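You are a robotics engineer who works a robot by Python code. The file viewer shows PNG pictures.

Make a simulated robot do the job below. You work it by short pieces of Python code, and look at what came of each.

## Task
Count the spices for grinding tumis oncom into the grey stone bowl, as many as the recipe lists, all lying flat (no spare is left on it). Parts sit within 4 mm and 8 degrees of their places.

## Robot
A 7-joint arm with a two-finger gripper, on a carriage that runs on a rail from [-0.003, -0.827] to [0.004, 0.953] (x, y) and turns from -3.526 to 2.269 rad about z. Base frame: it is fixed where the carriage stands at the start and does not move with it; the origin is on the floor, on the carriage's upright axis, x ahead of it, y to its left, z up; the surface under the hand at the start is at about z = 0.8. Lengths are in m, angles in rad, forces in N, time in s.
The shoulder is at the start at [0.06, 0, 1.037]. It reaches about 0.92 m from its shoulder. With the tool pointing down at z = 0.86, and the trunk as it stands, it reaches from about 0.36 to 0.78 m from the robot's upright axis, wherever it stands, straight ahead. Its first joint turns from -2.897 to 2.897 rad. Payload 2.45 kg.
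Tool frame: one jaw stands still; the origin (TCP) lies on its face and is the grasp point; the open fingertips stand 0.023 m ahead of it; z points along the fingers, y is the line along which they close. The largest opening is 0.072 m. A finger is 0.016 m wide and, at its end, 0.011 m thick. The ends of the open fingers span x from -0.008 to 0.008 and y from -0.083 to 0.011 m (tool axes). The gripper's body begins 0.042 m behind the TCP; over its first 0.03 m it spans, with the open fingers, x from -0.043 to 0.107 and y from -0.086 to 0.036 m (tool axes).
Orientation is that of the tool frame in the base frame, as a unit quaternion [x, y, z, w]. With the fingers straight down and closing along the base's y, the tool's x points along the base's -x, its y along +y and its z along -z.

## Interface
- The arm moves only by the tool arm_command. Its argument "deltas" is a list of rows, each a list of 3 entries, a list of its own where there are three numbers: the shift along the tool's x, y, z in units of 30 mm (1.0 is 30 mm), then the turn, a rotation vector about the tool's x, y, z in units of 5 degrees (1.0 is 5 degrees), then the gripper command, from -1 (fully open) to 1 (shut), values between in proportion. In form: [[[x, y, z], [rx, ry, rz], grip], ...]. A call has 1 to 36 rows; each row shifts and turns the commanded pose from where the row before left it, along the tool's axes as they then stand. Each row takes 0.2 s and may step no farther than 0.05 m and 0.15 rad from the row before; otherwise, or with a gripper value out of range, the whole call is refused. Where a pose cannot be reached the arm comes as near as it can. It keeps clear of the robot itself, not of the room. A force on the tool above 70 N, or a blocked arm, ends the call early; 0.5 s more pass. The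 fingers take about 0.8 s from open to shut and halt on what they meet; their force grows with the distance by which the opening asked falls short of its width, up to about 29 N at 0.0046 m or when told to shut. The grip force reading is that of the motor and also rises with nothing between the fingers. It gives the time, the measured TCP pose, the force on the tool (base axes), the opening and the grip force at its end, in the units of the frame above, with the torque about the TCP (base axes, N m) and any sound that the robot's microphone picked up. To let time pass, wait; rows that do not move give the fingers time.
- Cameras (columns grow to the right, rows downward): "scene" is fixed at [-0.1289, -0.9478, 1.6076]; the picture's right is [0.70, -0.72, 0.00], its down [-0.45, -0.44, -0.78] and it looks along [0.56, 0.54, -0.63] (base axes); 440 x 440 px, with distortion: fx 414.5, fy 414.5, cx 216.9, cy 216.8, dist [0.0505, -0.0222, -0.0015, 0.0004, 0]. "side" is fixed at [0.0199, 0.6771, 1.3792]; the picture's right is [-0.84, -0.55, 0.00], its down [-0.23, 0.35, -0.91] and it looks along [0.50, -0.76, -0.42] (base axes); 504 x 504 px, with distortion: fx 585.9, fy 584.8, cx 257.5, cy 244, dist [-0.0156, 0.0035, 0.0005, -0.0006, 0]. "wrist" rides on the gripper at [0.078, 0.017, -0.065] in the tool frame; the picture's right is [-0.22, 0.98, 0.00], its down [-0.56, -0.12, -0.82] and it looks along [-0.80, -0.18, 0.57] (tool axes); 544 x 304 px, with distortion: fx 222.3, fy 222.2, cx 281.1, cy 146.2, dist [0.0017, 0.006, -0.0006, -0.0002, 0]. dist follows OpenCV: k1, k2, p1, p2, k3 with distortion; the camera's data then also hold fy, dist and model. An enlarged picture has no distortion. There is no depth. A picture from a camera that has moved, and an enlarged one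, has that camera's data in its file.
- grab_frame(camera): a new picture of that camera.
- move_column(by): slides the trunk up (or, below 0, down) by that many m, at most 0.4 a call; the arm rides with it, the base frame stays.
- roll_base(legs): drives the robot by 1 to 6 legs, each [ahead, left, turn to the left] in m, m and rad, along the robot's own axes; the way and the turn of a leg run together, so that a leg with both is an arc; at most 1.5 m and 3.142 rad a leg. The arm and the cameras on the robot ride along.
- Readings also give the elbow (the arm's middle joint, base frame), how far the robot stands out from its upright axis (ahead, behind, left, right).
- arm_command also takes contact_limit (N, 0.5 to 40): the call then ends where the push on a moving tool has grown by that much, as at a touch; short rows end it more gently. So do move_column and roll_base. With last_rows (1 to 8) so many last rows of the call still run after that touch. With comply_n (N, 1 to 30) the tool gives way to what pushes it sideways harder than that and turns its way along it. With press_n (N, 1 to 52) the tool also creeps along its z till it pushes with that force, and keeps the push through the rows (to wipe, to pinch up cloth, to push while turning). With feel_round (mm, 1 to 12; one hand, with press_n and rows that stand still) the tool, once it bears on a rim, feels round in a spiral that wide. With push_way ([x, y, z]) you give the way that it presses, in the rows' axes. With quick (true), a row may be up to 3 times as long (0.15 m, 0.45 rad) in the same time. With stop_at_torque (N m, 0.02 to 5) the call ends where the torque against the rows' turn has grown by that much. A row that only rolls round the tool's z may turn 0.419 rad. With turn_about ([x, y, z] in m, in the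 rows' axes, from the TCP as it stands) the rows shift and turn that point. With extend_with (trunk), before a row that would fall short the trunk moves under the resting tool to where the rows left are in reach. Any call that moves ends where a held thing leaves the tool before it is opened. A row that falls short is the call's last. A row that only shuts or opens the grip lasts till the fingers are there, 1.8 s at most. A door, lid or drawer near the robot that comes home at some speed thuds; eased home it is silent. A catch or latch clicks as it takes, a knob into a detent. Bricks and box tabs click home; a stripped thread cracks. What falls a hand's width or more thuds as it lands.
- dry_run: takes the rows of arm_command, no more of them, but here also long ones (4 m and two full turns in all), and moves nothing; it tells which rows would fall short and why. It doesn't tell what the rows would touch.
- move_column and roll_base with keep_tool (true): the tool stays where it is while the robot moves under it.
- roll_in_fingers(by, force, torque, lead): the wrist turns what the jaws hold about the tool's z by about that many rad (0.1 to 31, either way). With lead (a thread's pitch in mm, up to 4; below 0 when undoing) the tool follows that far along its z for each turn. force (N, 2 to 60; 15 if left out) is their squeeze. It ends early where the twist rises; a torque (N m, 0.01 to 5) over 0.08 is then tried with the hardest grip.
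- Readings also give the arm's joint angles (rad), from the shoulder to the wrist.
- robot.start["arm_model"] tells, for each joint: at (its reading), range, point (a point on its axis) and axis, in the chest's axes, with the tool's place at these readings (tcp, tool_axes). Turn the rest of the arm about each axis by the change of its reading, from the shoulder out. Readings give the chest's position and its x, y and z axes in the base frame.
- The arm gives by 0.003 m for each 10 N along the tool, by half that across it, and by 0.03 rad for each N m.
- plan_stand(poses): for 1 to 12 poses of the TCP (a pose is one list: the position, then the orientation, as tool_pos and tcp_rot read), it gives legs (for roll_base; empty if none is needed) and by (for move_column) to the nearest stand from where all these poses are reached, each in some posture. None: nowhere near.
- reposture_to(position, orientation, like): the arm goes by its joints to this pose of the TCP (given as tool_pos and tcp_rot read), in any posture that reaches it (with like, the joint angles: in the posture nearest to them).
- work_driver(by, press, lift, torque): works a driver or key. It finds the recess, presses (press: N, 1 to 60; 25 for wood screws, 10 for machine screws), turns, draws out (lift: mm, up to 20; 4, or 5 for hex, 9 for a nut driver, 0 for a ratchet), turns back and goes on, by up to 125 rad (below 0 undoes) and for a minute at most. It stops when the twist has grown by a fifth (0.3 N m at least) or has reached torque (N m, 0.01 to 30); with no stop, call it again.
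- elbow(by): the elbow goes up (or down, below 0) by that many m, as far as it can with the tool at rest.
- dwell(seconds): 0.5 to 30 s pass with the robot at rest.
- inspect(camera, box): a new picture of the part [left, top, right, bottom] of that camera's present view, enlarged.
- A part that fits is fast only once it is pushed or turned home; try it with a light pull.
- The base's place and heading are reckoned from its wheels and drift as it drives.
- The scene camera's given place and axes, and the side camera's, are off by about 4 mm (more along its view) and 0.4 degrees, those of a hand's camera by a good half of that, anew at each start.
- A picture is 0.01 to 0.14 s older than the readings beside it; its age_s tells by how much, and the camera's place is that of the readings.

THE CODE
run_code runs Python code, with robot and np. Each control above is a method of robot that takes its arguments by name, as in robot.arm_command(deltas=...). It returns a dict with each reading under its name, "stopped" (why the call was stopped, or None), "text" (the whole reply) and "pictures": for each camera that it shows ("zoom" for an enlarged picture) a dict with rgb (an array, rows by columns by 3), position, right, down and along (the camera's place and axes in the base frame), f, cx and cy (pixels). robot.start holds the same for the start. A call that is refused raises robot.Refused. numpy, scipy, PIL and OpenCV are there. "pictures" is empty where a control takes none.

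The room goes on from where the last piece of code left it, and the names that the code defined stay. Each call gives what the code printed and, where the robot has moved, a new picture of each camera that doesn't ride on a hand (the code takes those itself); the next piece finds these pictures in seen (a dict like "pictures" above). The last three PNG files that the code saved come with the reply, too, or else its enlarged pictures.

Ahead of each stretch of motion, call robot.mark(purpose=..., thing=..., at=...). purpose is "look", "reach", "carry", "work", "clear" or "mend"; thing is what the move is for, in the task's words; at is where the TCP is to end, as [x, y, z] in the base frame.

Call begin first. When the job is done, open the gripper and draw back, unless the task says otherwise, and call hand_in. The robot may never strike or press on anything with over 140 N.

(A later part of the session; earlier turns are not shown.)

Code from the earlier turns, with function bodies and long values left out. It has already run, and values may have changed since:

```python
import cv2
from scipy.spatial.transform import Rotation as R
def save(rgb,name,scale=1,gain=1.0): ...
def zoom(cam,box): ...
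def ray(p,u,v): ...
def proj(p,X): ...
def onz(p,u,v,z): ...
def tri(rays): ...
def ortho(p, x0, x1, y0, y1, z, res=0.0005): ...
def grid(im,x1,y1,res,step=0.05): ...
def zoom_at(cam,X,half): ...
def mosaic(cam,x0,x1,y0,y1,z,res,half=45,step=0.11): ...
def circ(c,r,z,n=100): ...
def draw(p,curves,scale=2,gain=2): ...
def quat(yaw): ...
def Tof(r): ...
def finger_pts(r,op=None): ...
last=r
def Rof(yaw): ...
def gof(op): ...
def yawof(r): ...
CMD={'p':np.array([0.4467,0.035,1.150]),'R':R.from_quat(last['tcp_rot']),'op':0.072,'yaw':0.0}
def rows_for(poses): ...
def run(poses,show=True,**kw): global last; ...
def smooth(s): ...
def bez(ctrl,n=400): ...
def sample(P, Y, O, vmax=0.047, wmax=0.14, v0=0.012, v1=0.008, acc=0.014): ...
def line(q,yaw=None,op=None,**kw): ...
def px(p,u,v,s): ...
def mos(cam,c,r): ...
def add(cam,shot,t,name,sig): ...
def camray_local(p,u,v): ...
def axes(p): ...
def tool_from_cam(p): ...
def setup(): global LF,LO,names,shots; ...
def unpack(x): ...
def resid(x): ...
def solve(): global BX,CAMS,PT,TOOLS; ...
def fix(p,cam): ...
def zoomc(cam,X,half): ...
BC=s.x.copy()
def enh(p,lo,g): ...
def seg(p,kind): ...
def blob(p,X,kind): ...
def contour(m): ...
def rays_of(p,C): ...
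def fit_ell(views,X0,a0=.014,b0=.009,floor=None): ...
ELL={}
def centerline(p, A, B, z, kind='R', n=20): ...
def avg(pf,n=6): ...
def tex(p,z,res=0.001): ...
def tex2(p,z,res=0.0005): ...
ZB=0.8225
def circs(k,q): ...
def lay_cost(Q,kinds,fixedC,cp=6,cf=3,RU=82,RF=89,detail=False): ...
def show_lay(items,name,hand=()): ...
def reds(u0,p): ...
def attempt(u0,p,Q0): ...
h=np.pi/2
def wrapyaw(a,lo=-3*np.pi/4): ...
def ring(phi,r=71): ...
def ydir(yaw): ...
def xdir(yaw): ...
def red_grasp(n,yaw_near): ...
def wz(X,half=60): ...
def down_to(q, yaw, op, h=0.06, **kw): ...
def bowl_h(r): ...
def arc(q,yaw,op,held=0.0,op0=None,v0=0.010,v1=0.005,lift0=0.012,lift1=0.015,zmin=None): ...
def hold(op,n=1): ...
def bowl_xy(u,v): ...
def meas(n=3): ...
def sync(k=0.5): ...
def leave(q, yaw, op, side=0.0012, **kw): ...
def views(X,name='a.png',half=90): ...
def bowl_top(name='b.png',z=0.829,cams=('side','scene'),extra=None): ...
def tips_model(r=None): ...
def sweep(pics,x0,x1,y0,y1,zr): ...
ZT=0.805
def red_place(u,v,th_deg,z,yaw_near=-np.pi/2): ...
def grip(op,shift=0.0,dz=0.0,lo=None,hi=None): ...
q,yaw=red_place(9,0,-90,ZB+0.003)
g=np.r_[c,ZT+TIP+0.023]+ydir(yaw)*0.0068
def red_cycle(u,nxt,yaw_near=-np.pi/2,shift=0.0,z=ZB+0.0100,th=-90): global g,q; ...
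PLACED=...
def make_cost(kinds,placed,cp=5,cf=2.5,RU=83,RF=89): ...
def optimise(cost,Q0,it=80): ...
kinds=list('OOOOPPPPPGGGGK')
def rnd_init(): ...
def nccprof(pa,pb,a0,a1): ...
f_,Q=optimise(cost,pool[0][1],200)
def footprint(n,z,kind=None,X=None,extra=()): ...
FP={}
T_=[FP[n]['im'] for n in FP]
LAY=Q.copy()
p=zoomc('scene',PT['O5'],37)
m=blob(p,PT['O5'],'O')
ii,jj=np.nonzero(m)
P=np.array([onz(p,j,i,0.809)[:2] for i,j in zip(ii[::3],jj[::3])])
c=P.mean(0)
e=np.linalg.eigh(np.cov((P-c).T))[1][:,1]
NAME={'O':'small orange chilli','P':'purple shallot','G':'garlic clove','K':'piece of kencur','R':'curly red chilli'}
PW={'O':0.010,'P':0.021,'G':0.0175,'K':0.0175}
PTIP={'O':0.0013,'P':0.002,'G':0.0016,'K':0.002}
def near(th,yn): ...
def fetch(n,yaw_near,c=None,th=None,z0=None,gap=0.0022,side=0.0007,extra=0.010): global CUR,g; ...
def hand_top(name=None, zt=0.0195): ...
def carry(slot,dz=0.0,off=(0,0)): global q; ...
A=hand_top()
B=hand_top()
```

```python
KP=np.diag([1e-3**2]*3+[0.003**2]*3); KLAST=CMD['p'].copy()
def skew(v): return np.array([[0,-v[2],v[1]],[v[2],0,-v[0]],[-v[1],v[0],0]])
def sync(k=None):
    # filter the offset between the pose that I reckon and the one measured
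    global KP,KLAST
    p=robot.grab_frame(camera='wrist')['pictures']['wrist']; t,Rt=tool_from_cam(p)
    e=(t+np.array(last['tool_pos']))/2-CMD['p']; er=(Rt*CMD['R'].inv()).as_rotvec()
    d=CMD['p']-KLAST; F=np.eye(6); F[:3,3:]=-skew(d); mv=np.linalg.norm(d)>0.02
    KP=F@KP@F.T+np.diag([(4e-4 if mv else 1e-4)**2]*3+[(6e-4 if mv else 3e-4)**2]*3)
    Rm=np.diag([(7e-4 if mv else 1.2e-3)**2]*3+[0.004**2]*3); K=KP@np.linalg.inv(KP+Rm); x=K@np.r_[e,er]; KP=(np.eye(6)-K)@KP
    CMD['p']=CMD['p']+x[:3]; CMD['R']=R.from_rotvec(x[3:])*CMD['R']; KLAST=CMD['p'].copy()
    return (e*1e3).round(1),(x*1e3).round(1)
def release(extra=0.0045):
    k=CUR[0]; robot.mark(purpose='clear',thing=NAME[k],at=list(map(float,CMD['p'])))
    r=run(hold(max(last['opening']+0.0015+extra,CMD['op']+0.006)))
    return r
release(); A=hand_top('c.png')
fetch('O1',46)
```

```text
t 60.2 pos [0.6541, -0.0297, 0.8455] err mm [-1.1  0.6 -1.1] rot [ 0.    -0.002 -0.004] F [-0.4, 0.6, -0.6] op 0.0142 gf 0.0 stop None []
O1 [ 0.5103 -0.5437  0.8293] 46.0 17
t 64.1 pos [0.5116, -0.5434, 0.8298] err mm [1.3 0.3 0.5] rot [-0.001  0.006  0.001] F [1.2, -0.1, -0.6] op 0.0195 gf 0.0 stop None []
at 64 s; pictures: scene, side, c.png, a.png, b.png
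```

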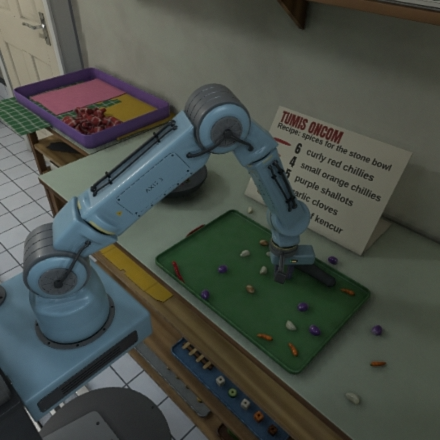

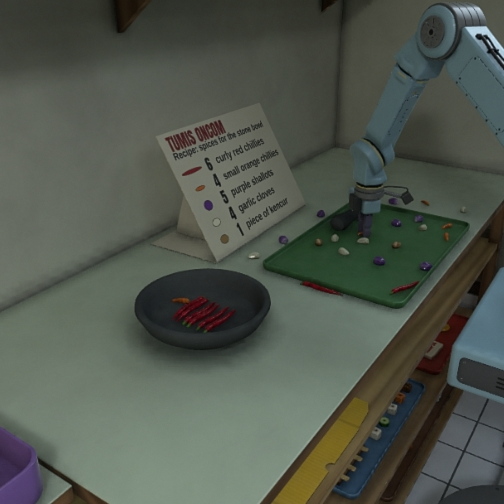

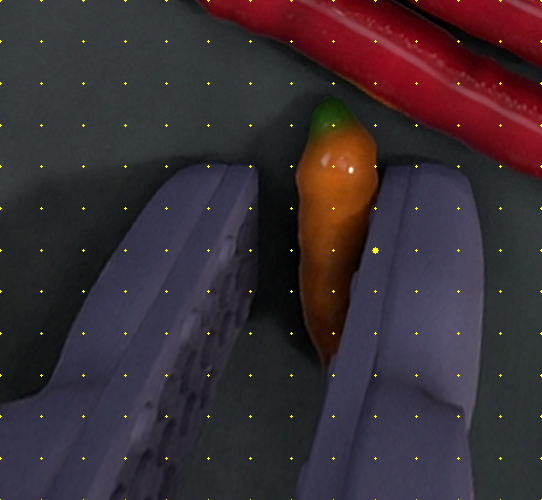

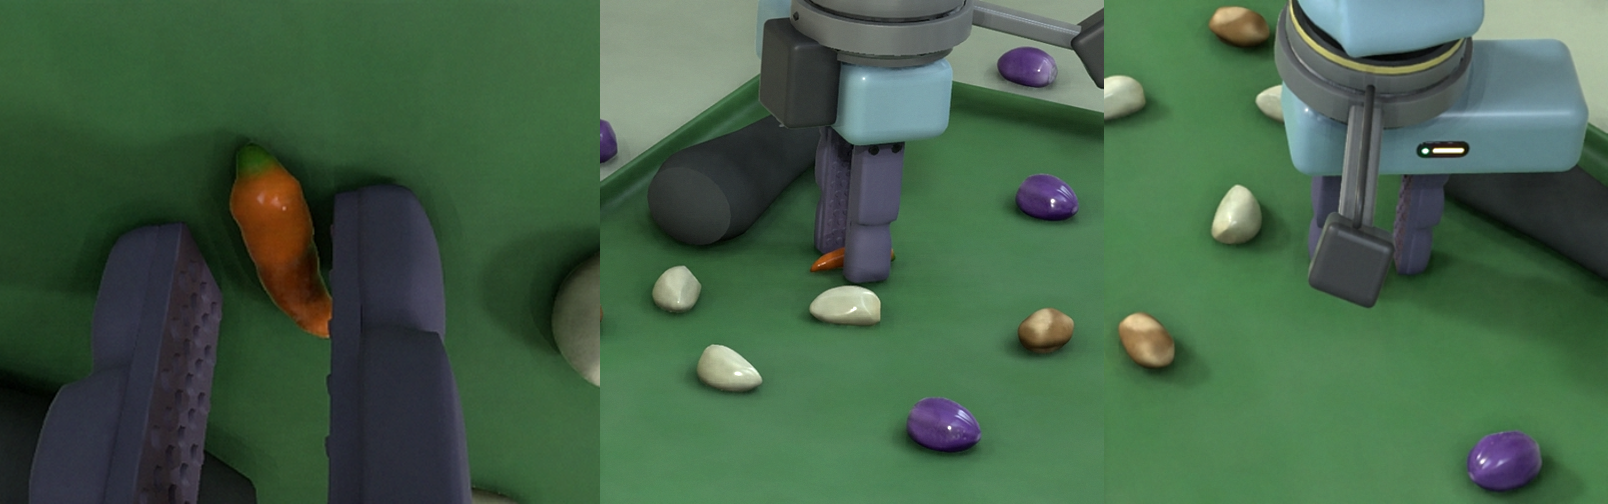

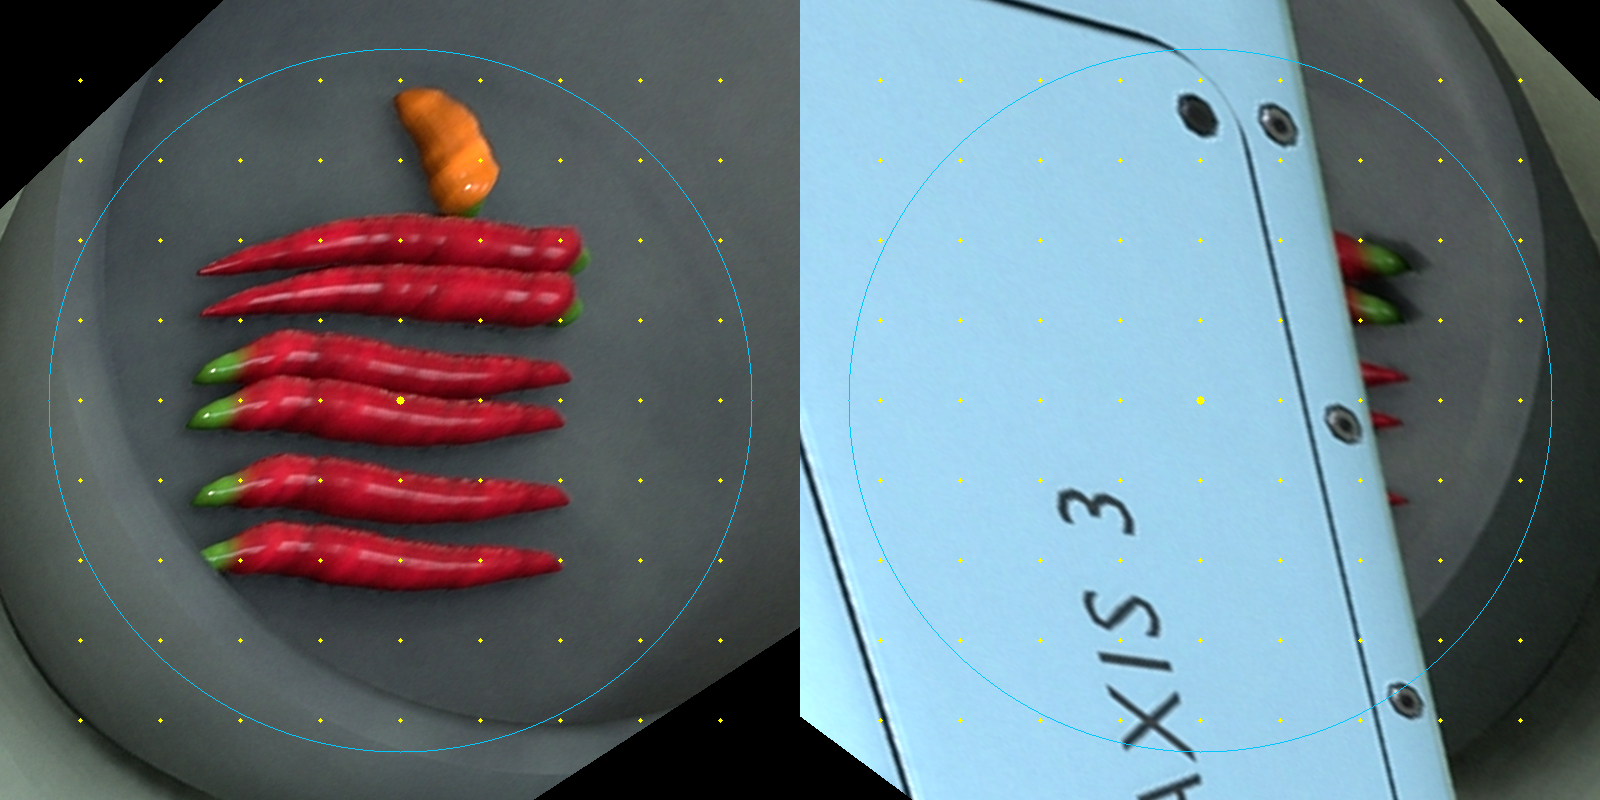

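```python
PLACED.append(('O',np.array([62.5,-13,np.radians(24)])))
robot.mark(purpose='reach',thing=NAME['O'],at=list(map(float,CMD['p'])))
A=hand_top(); grip(0.0068,-0.0012); sync(); B=hand_top()
carry(LAY[0],off=(0.001,0)); C=hand_top(); save(np.hstack([A,B,C]),'a.png')
```

```text
t 64.8 pos [0.5125, -0.5447, 0.8291] err mm [ 0.4 -0.3 -0.5] rot [-0.001  0.006  0.001] F [-0.3, 0.2, 0.6] op 0.0081 gf 17.9 stop None []
t 68.3 pos [0.5268, 0.0016, 0.8463] err mm [-0.8  1.2 -1. ] rot [-0.006  0.001  0.002] F [-0.1, -0.2, 1.2] op 0.0076 gf 16.3 stop None []
(array([-0.8,  0.8, -1.3]), array([-0.6,  0.4, -0.9, -1.4, -0.1,  0.9]))
at 68 s; pictures: scene, side, c.png, a.png
```

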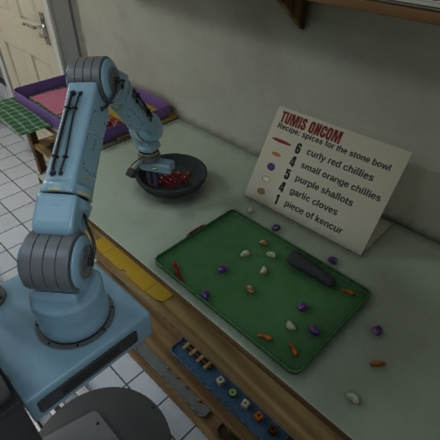

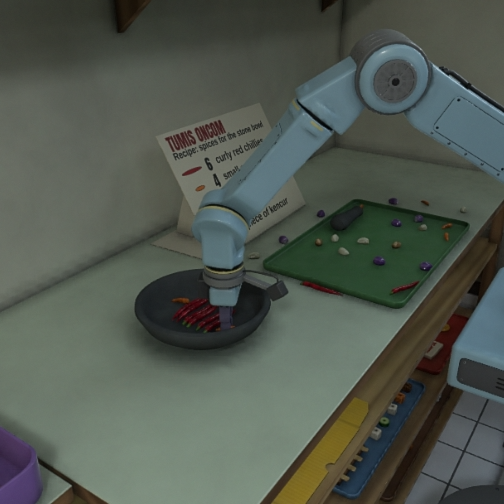

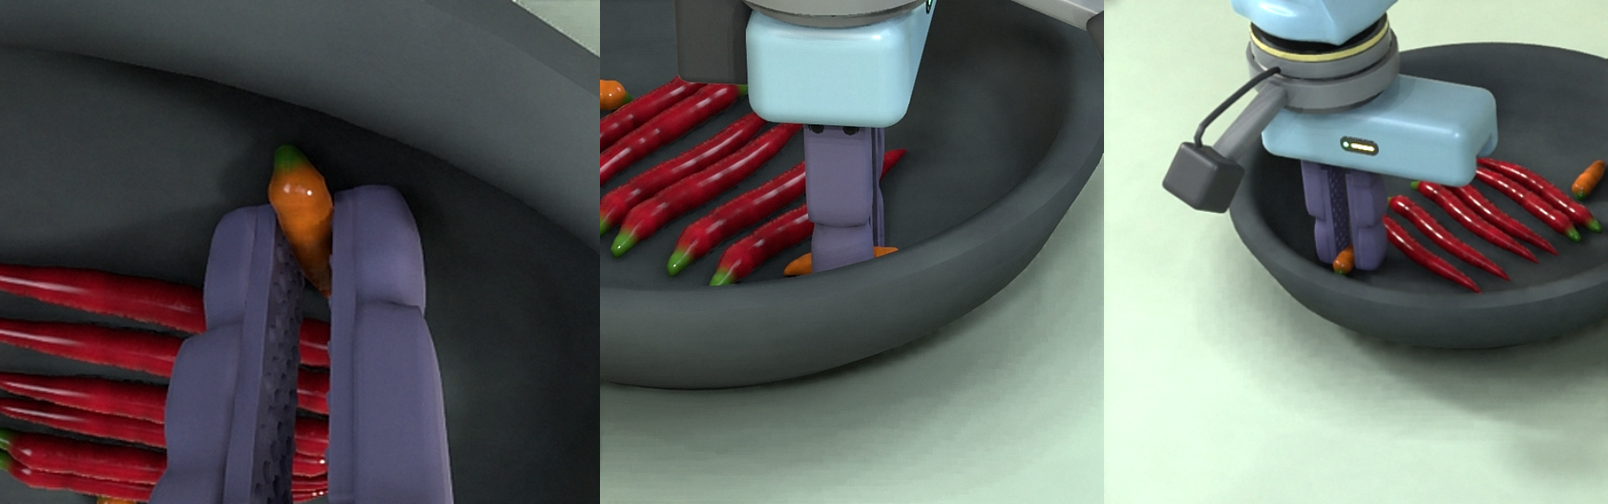

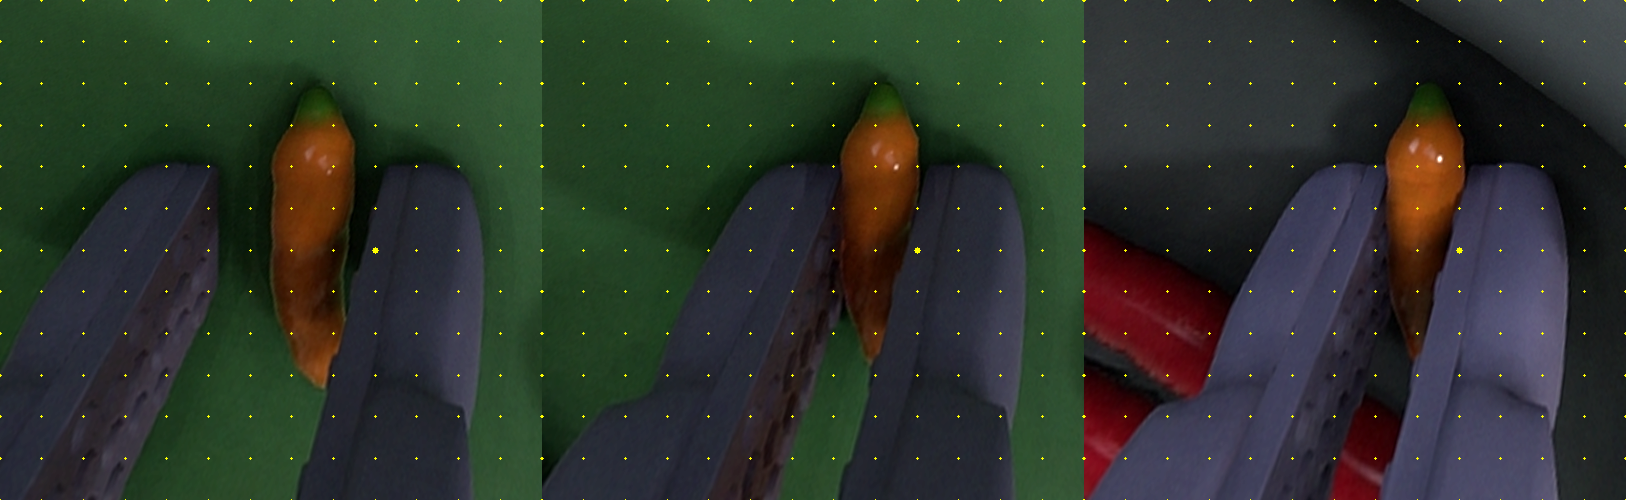

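```python
release(); A=hand_top('c.png')
PLACED.append(('O',np.array([-65.5,18,np.radians(27)])))
fetch('O4',60)
```

```text
t 68.9 pos [0.5267, 0.0015, 0.8464] err mm [-0.3  0.7  0. ] rot [-0.006  0.001  0.002] F [-0.1, 0.2, 0.2] op 0.0137 gf 0.1 stop None []
O4 [ 0.3549 -0.6969  0.8293] 66.0 21
t 73.5 pos [0.3558, -0.6978, 0.8306] err mm [ 0.9 -0.9  1.3] rot [0.004 0.001 0.001] F [-0.8, 0.0, 0.6] op 0.0198 gf 0.1 stop None []
at 74 s; pictures: scene, side, c.png, a.png, b.png
```

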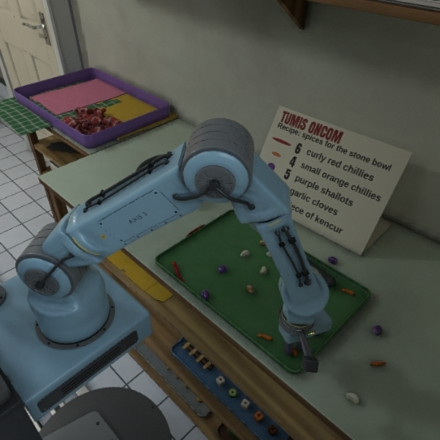

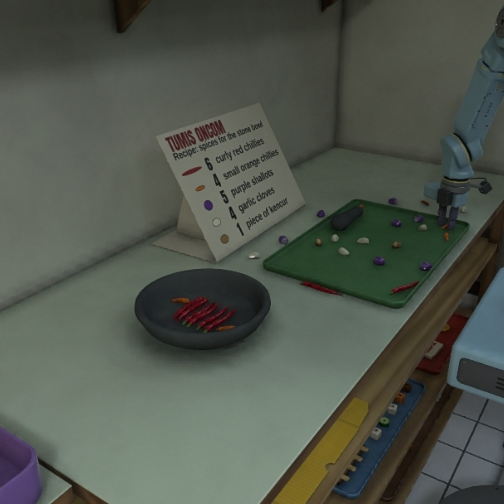

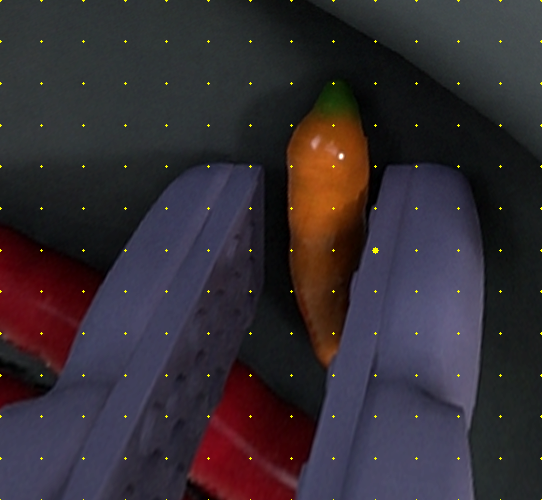

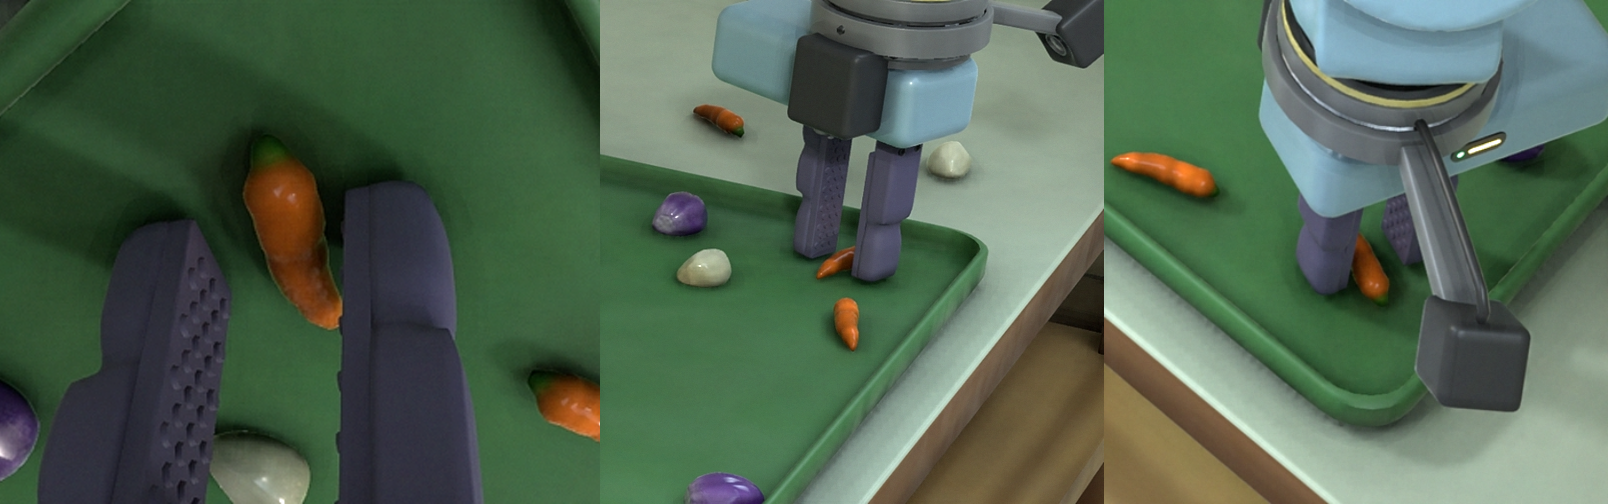

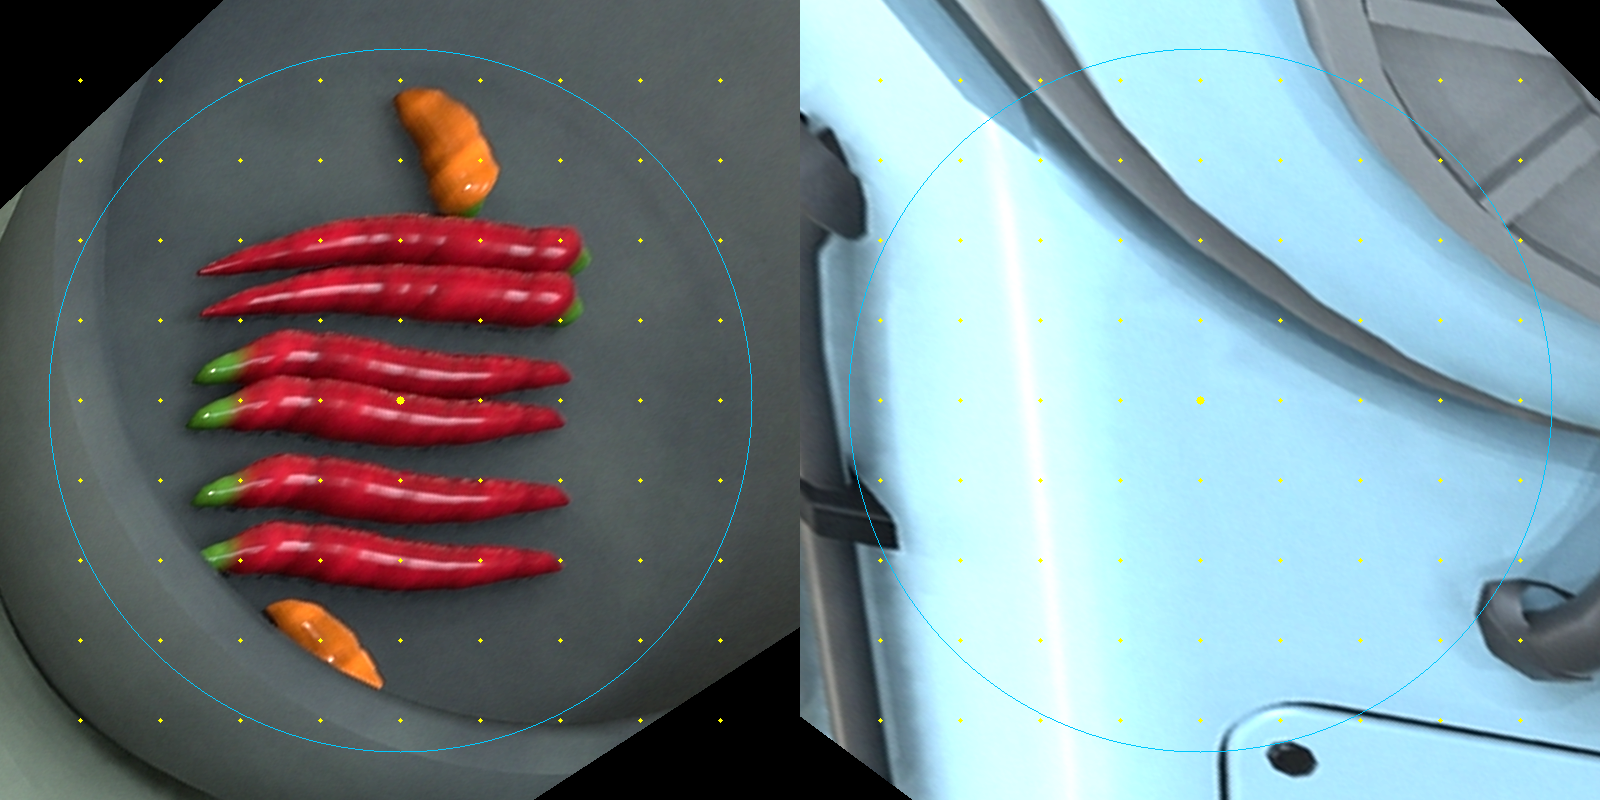

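```python
def slot_view(name='b.png',z=0.827):
    p=fix(zoom('wrist',[110,0,430,179]),'wrist'); yaw=CMD['yaw']; c=q[:2]; s=0.05; res_=0.00014
    im,m=ortho(p,c[0]-s,c[0]+s,c[1]-s,c[1]+s,z,res_); im=np.clip(im*2.0,0,255).astype(np.uint8).copy()
    P=lambda X:(int((c[1]+s-X[1])/res_),int((c[0]+s-X[0])/res_)); t=CMD['p']; op=last['opening']
    for y0,y1,cl in((0,0.011,(0,200,255)),(-op,-op-0.011,(0,255,0)),(-op,-op-0.017,(0,150,0))):
        cv2.polylines(im,[np.array([P(t+xdir(yaw)*x+ydir(yaw)*y) for x,y in((.008,y0),(.008,y1),(-.008,y1),(-.008,y0))])],True,cl,1)
    for k_,q_ in PLACED:
        for cc in circs(k_,q_): cv2.circle(im,P(bowl_xy(cc[0],cc[1])),int(cc[2]/1000/res_),(255,255,0),1)
    cv2.circle(im,P(BC),int(0.088/res_),(200,200,200),1)
    save(np.hstack([im[:714,:714],cv2.resize(hand_top(),(773,714))]),name)
def lower(dx=0,dy=0,dz=0,limit=None):
    # dx,dy in the base frame (mm)
    t=q+np.array([dx,dy,dz])/1000; robot.mark(purpose='carry',thing=NAME[CUR[0]],at=list(map(float,t)))
    d=t-CMD['p']; p=CMD['p'].copy()
    ps=[(p+d*[a,a,b],CMD['yaw'],CMD['op']) for a,b in((.8,.3),(1,.7),(1,1))]
    r=run(ps); sync(); return r
robot.mark(purpose='reach',thing=NAME['O'],at=list(map(float,CMD['p'])))
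grip(0.0068,-0.0010,-0.0005); sync()
LAY[3,1]-=1
carry(LAY[3],dz=0.010,off=(0.0015,0)); slot_view()
```

```text
t 74.3 pos [0.3562, -0.697, 0.8308] err mm [0.3 0.4 1.7] rot [0.004 0.001 0.001] F [-0.4, 0.6, 0.4] op 0.0081 gf 17.0 stop None []
t 78.5 pos [0.5257, -0.0281, 0.8562] err mm [ 0.1  0.4 -1.1] rot [-0.    -0.004 -0.001] F [-0.8, -0.2, 0.4] op 0.0076 gf 15.8 stop None []
(array([ 0.4,  0.9, -0.5]), array([ 0.2,  0.4, -0.3, -0.3, -0.5, -0.1]))
at 78 s; pictures: scene, side, c.png, b.png
```

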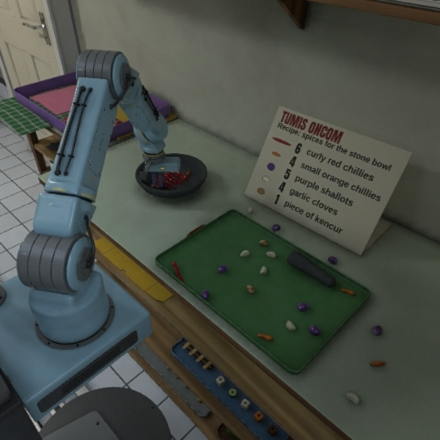

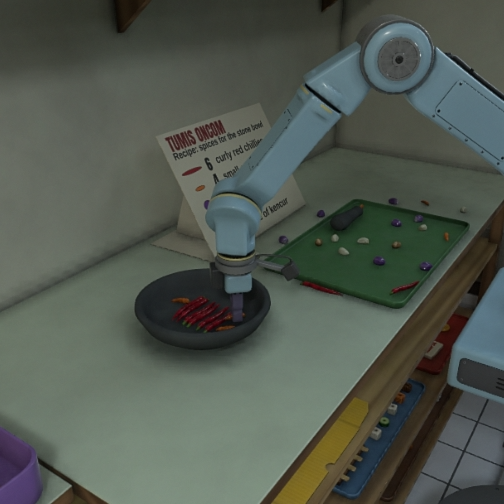

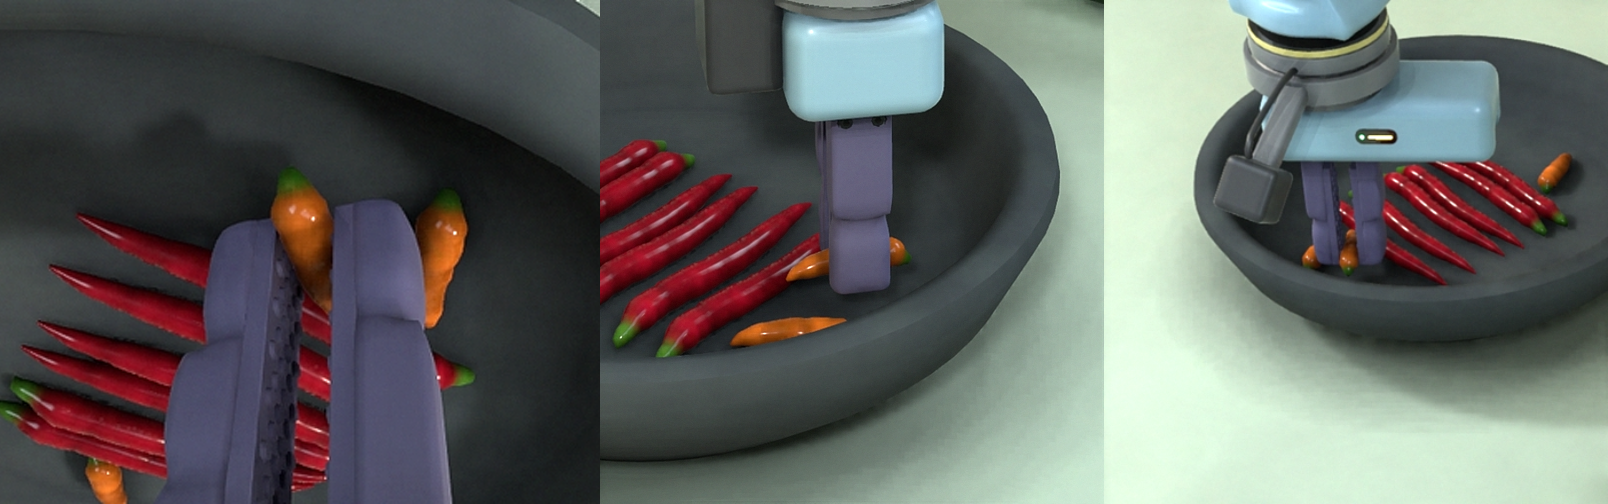

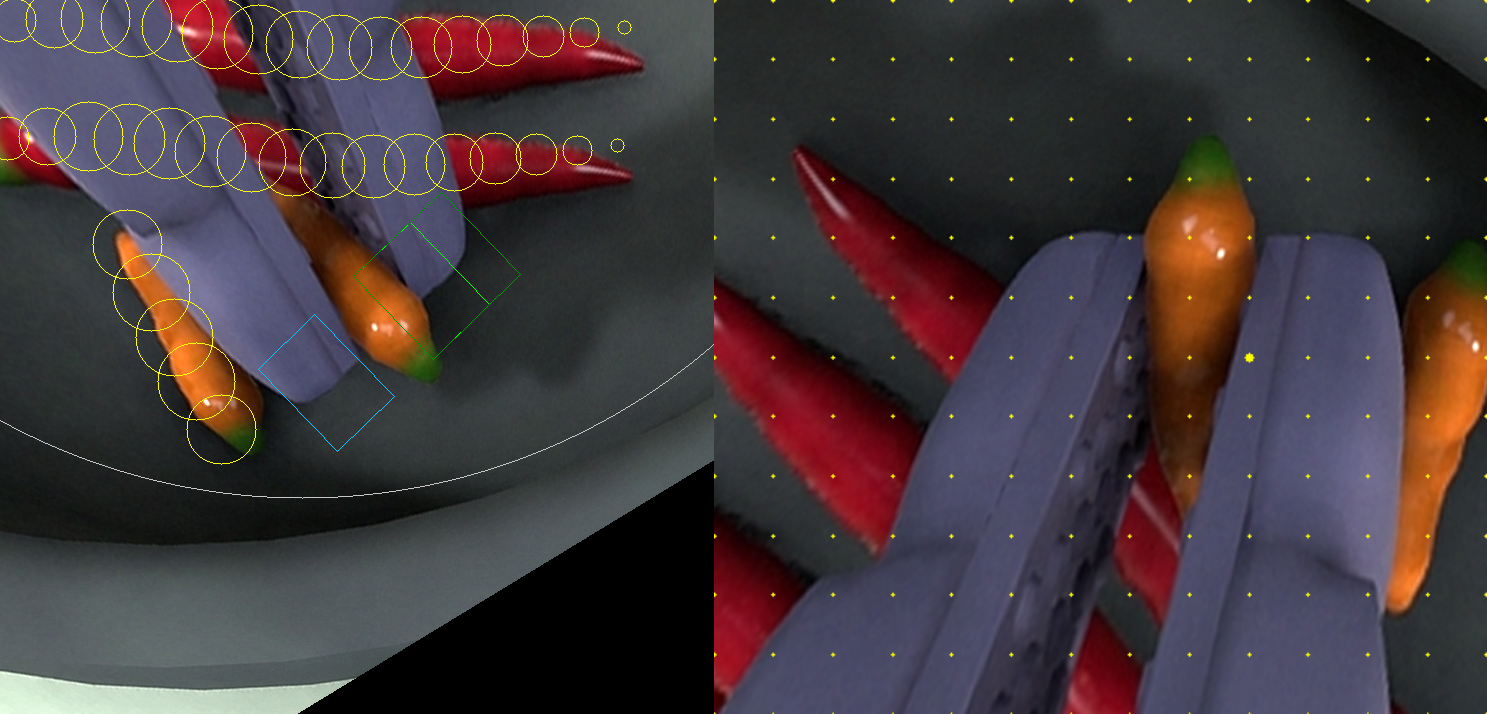

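```python
lower(-0.8,-0.5,0.8)
robot.mark(purpose='clear',thing=NAME['O'],at=list(map(float,CMD['p'])))
r=run(hold(0.0125)); slot_view('c.png')
PLACED.append(('O',np.array([-66.5,-12.5,np.radians(44)])))
for i in (2,3,4,5): PLACED[i][1][2]=-h-np.radians(2.0); PLACED[i][1][0]-=1.2
fetch('O5',-74,side=0.0005)
```

```text
t 79.5 pos [0.5245, -0.0311, 0.8477] err mm [-0.3 -2.1 -0.4] rot [ 0.001 -0.008 -0.001] F [0.3, -0.7, 0.4] op 0.0076 gf 16.4 stop None []
t 80.0 pos [0.5246, -0.0311, 0.8477] err mm [-0.1 -1.9 -0.5] rot [-0.004  0.    -0.003] F [0.2, 0.5, 0.0] op 0.0126 gf 0.1 stop None []
O5 [ 0.5994 -0.6946  0.8293] -74.0 21
t 84.7 pos [0.6004, -0.6964, 0.8285] err mm [ 1.  -1.8 -0.8] rot [-0.002  0.001  0.001] F [-0.5, 0.2, 0.4] op 0.0198 gf 0.1 stop None []
at 85 s; pictures: scene, side, c.png, a.png, b.png
```

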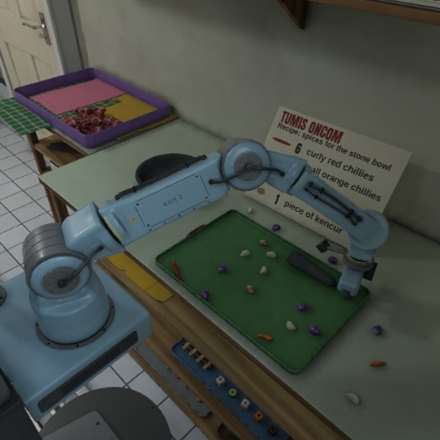

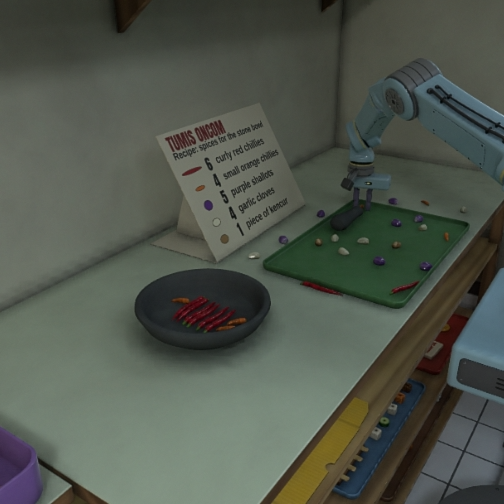

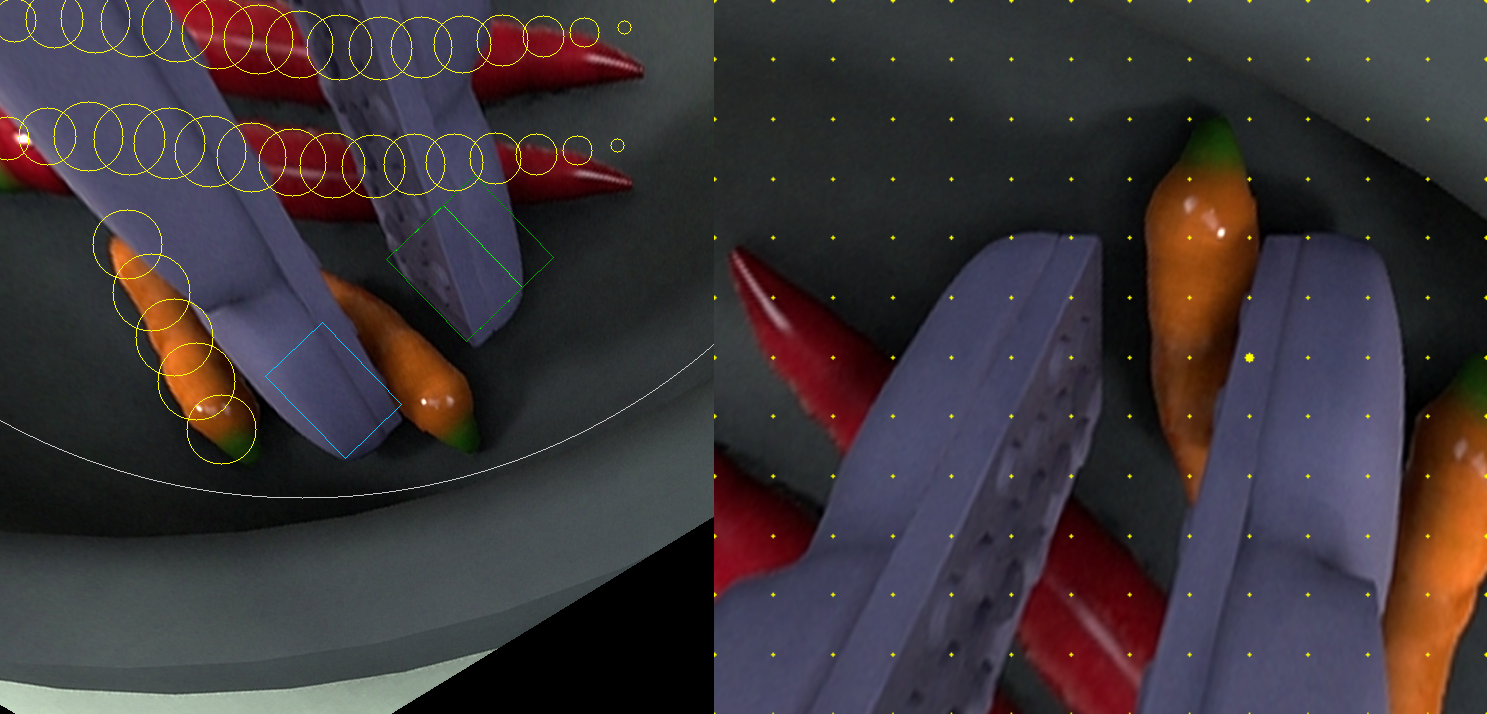

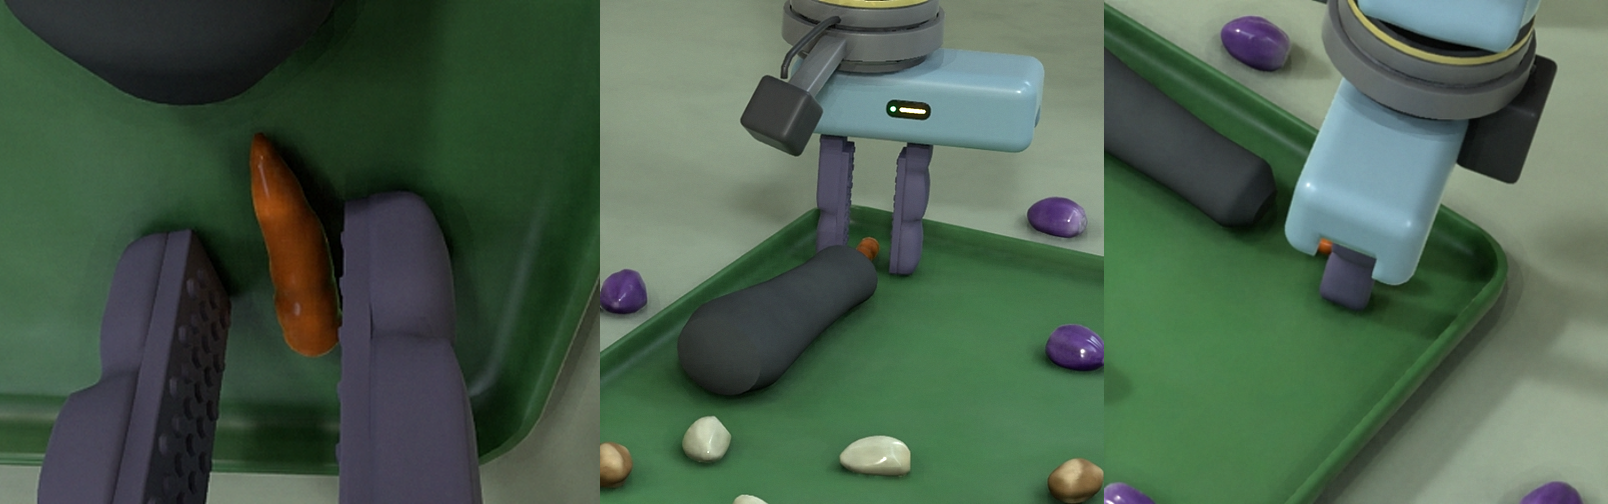

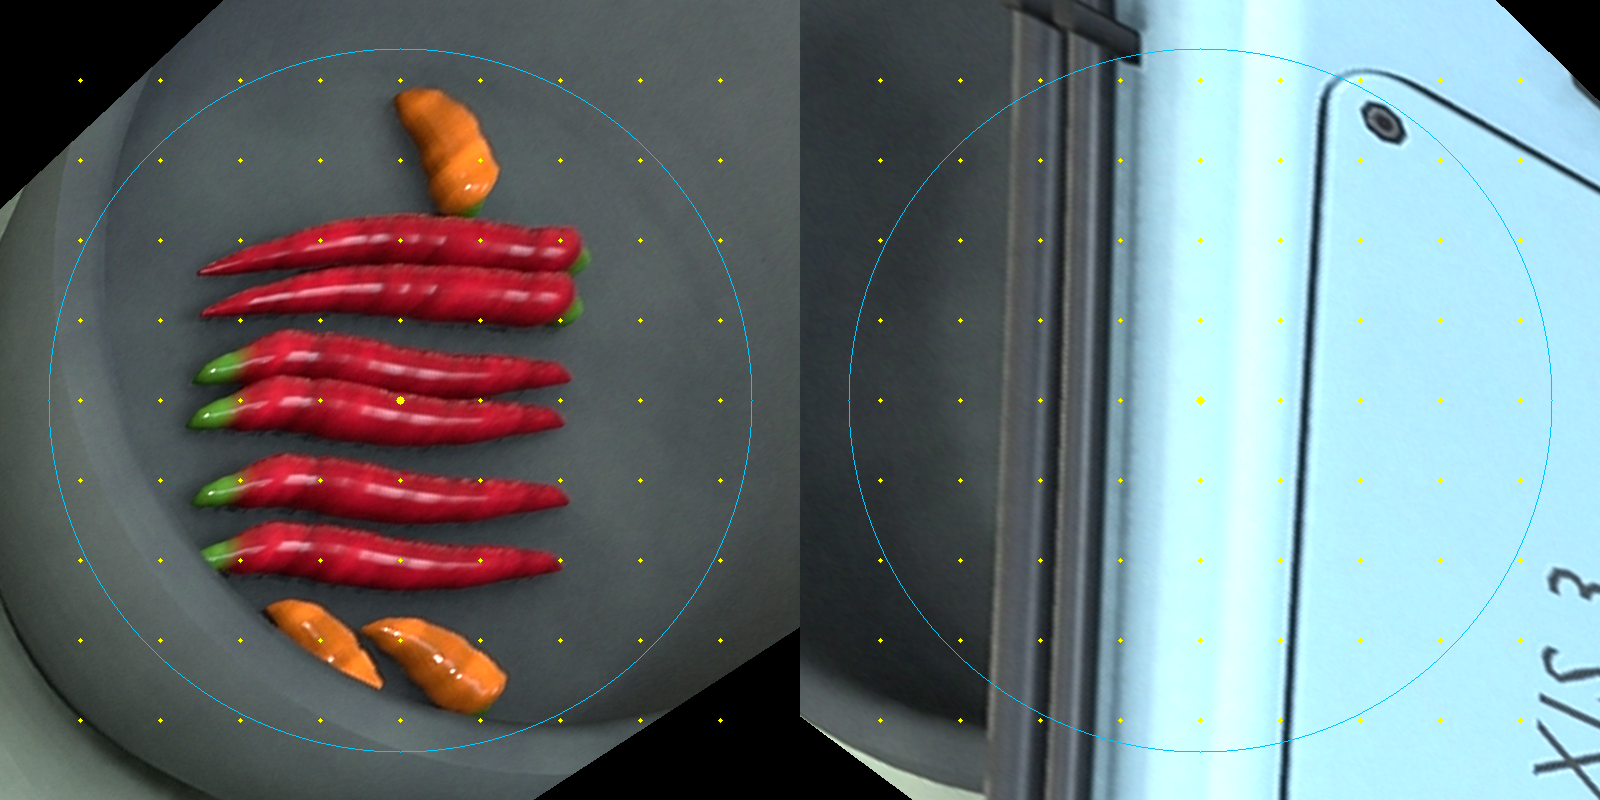

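```python
REM=[('O',LAY[2])]+[(k,LAY[i]) for i,k in enumerate(kinds) if i>=4]
def replan(show='a.png',it=150):
    global REM
    ks=[k for k,_ in REM]; cst=make_cost(ks,PLACED); f_,Q=optimise(cst,np.array([q_ for _,q_ in REM]),it); REM=list(zip(ks,Q))
    print(round(f_,1)); print(cst(Q[None],True).round(1).T); print(np.c_[Q[:,:2],np.degrees(Q[:,2])].round(0).T)
    if show: show_lay(PLACED+REM,show)
replan()
robot.mark(purpose='reach',thing=NAME['O'],at=list(map(float,CMD['p'])))
grip(0.0068,-0.0008); sync()
carry(REM[0][1],dz=0.010); slot_view()
```

```text
54.7
[[ 4.8  4.2  3.4  4.8  4.   7.9  4.4  3.7  4.   1.1  4.9]
 [ 2.1  2.2  2.2  2.5  7.7  8.6  1.8  1.5  1.9  1.8  2.4]
 [83.8 84.1 84.7 83.1 83.4 83.7 80.7 86.7 83.8 85.8 76.1]
 [80.5 81.1 85.4 81.  89.1 89.  89.9 86.  89.1 90.  89.1]]
[[  64.   56.   54.   22.  -33.    4.   31.  -56.  -29.  -59.   -6.]
 [  14.  -42.   46.  -66.  -62.   70.   62.   46.   64.  -42.  -65.]
 [-136.  -40. -124.  -69.  -92. -118.  -56.  -49.  -94.   11.  -33.]]
t 85.4 pos [0.6006, -0.6962, 0.8288] err mm [ 1.4 -0.8 -0.6] rot [-0.002  0.001  0.001] F [-0.3, 0.7, 0.9] op 0.0077 gf 18.4 stop None []
t 89.6 pos [0.6618, -0.0105, 0.8579] err mm [ 0.4 -0.7  0.6] rot [ 0.006  0.002 -0.003] F [0.5, 0.1, 0.1] op 0.0084 gf 18.9 stop None []
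(array([ 0.5, -1.5,  0.3]), array([ 0.4, -0.6,  0.3,  0.6, -0. , -0.5]))
at 90 s; pictures: scene, side, a.png, c.png, b.png
```

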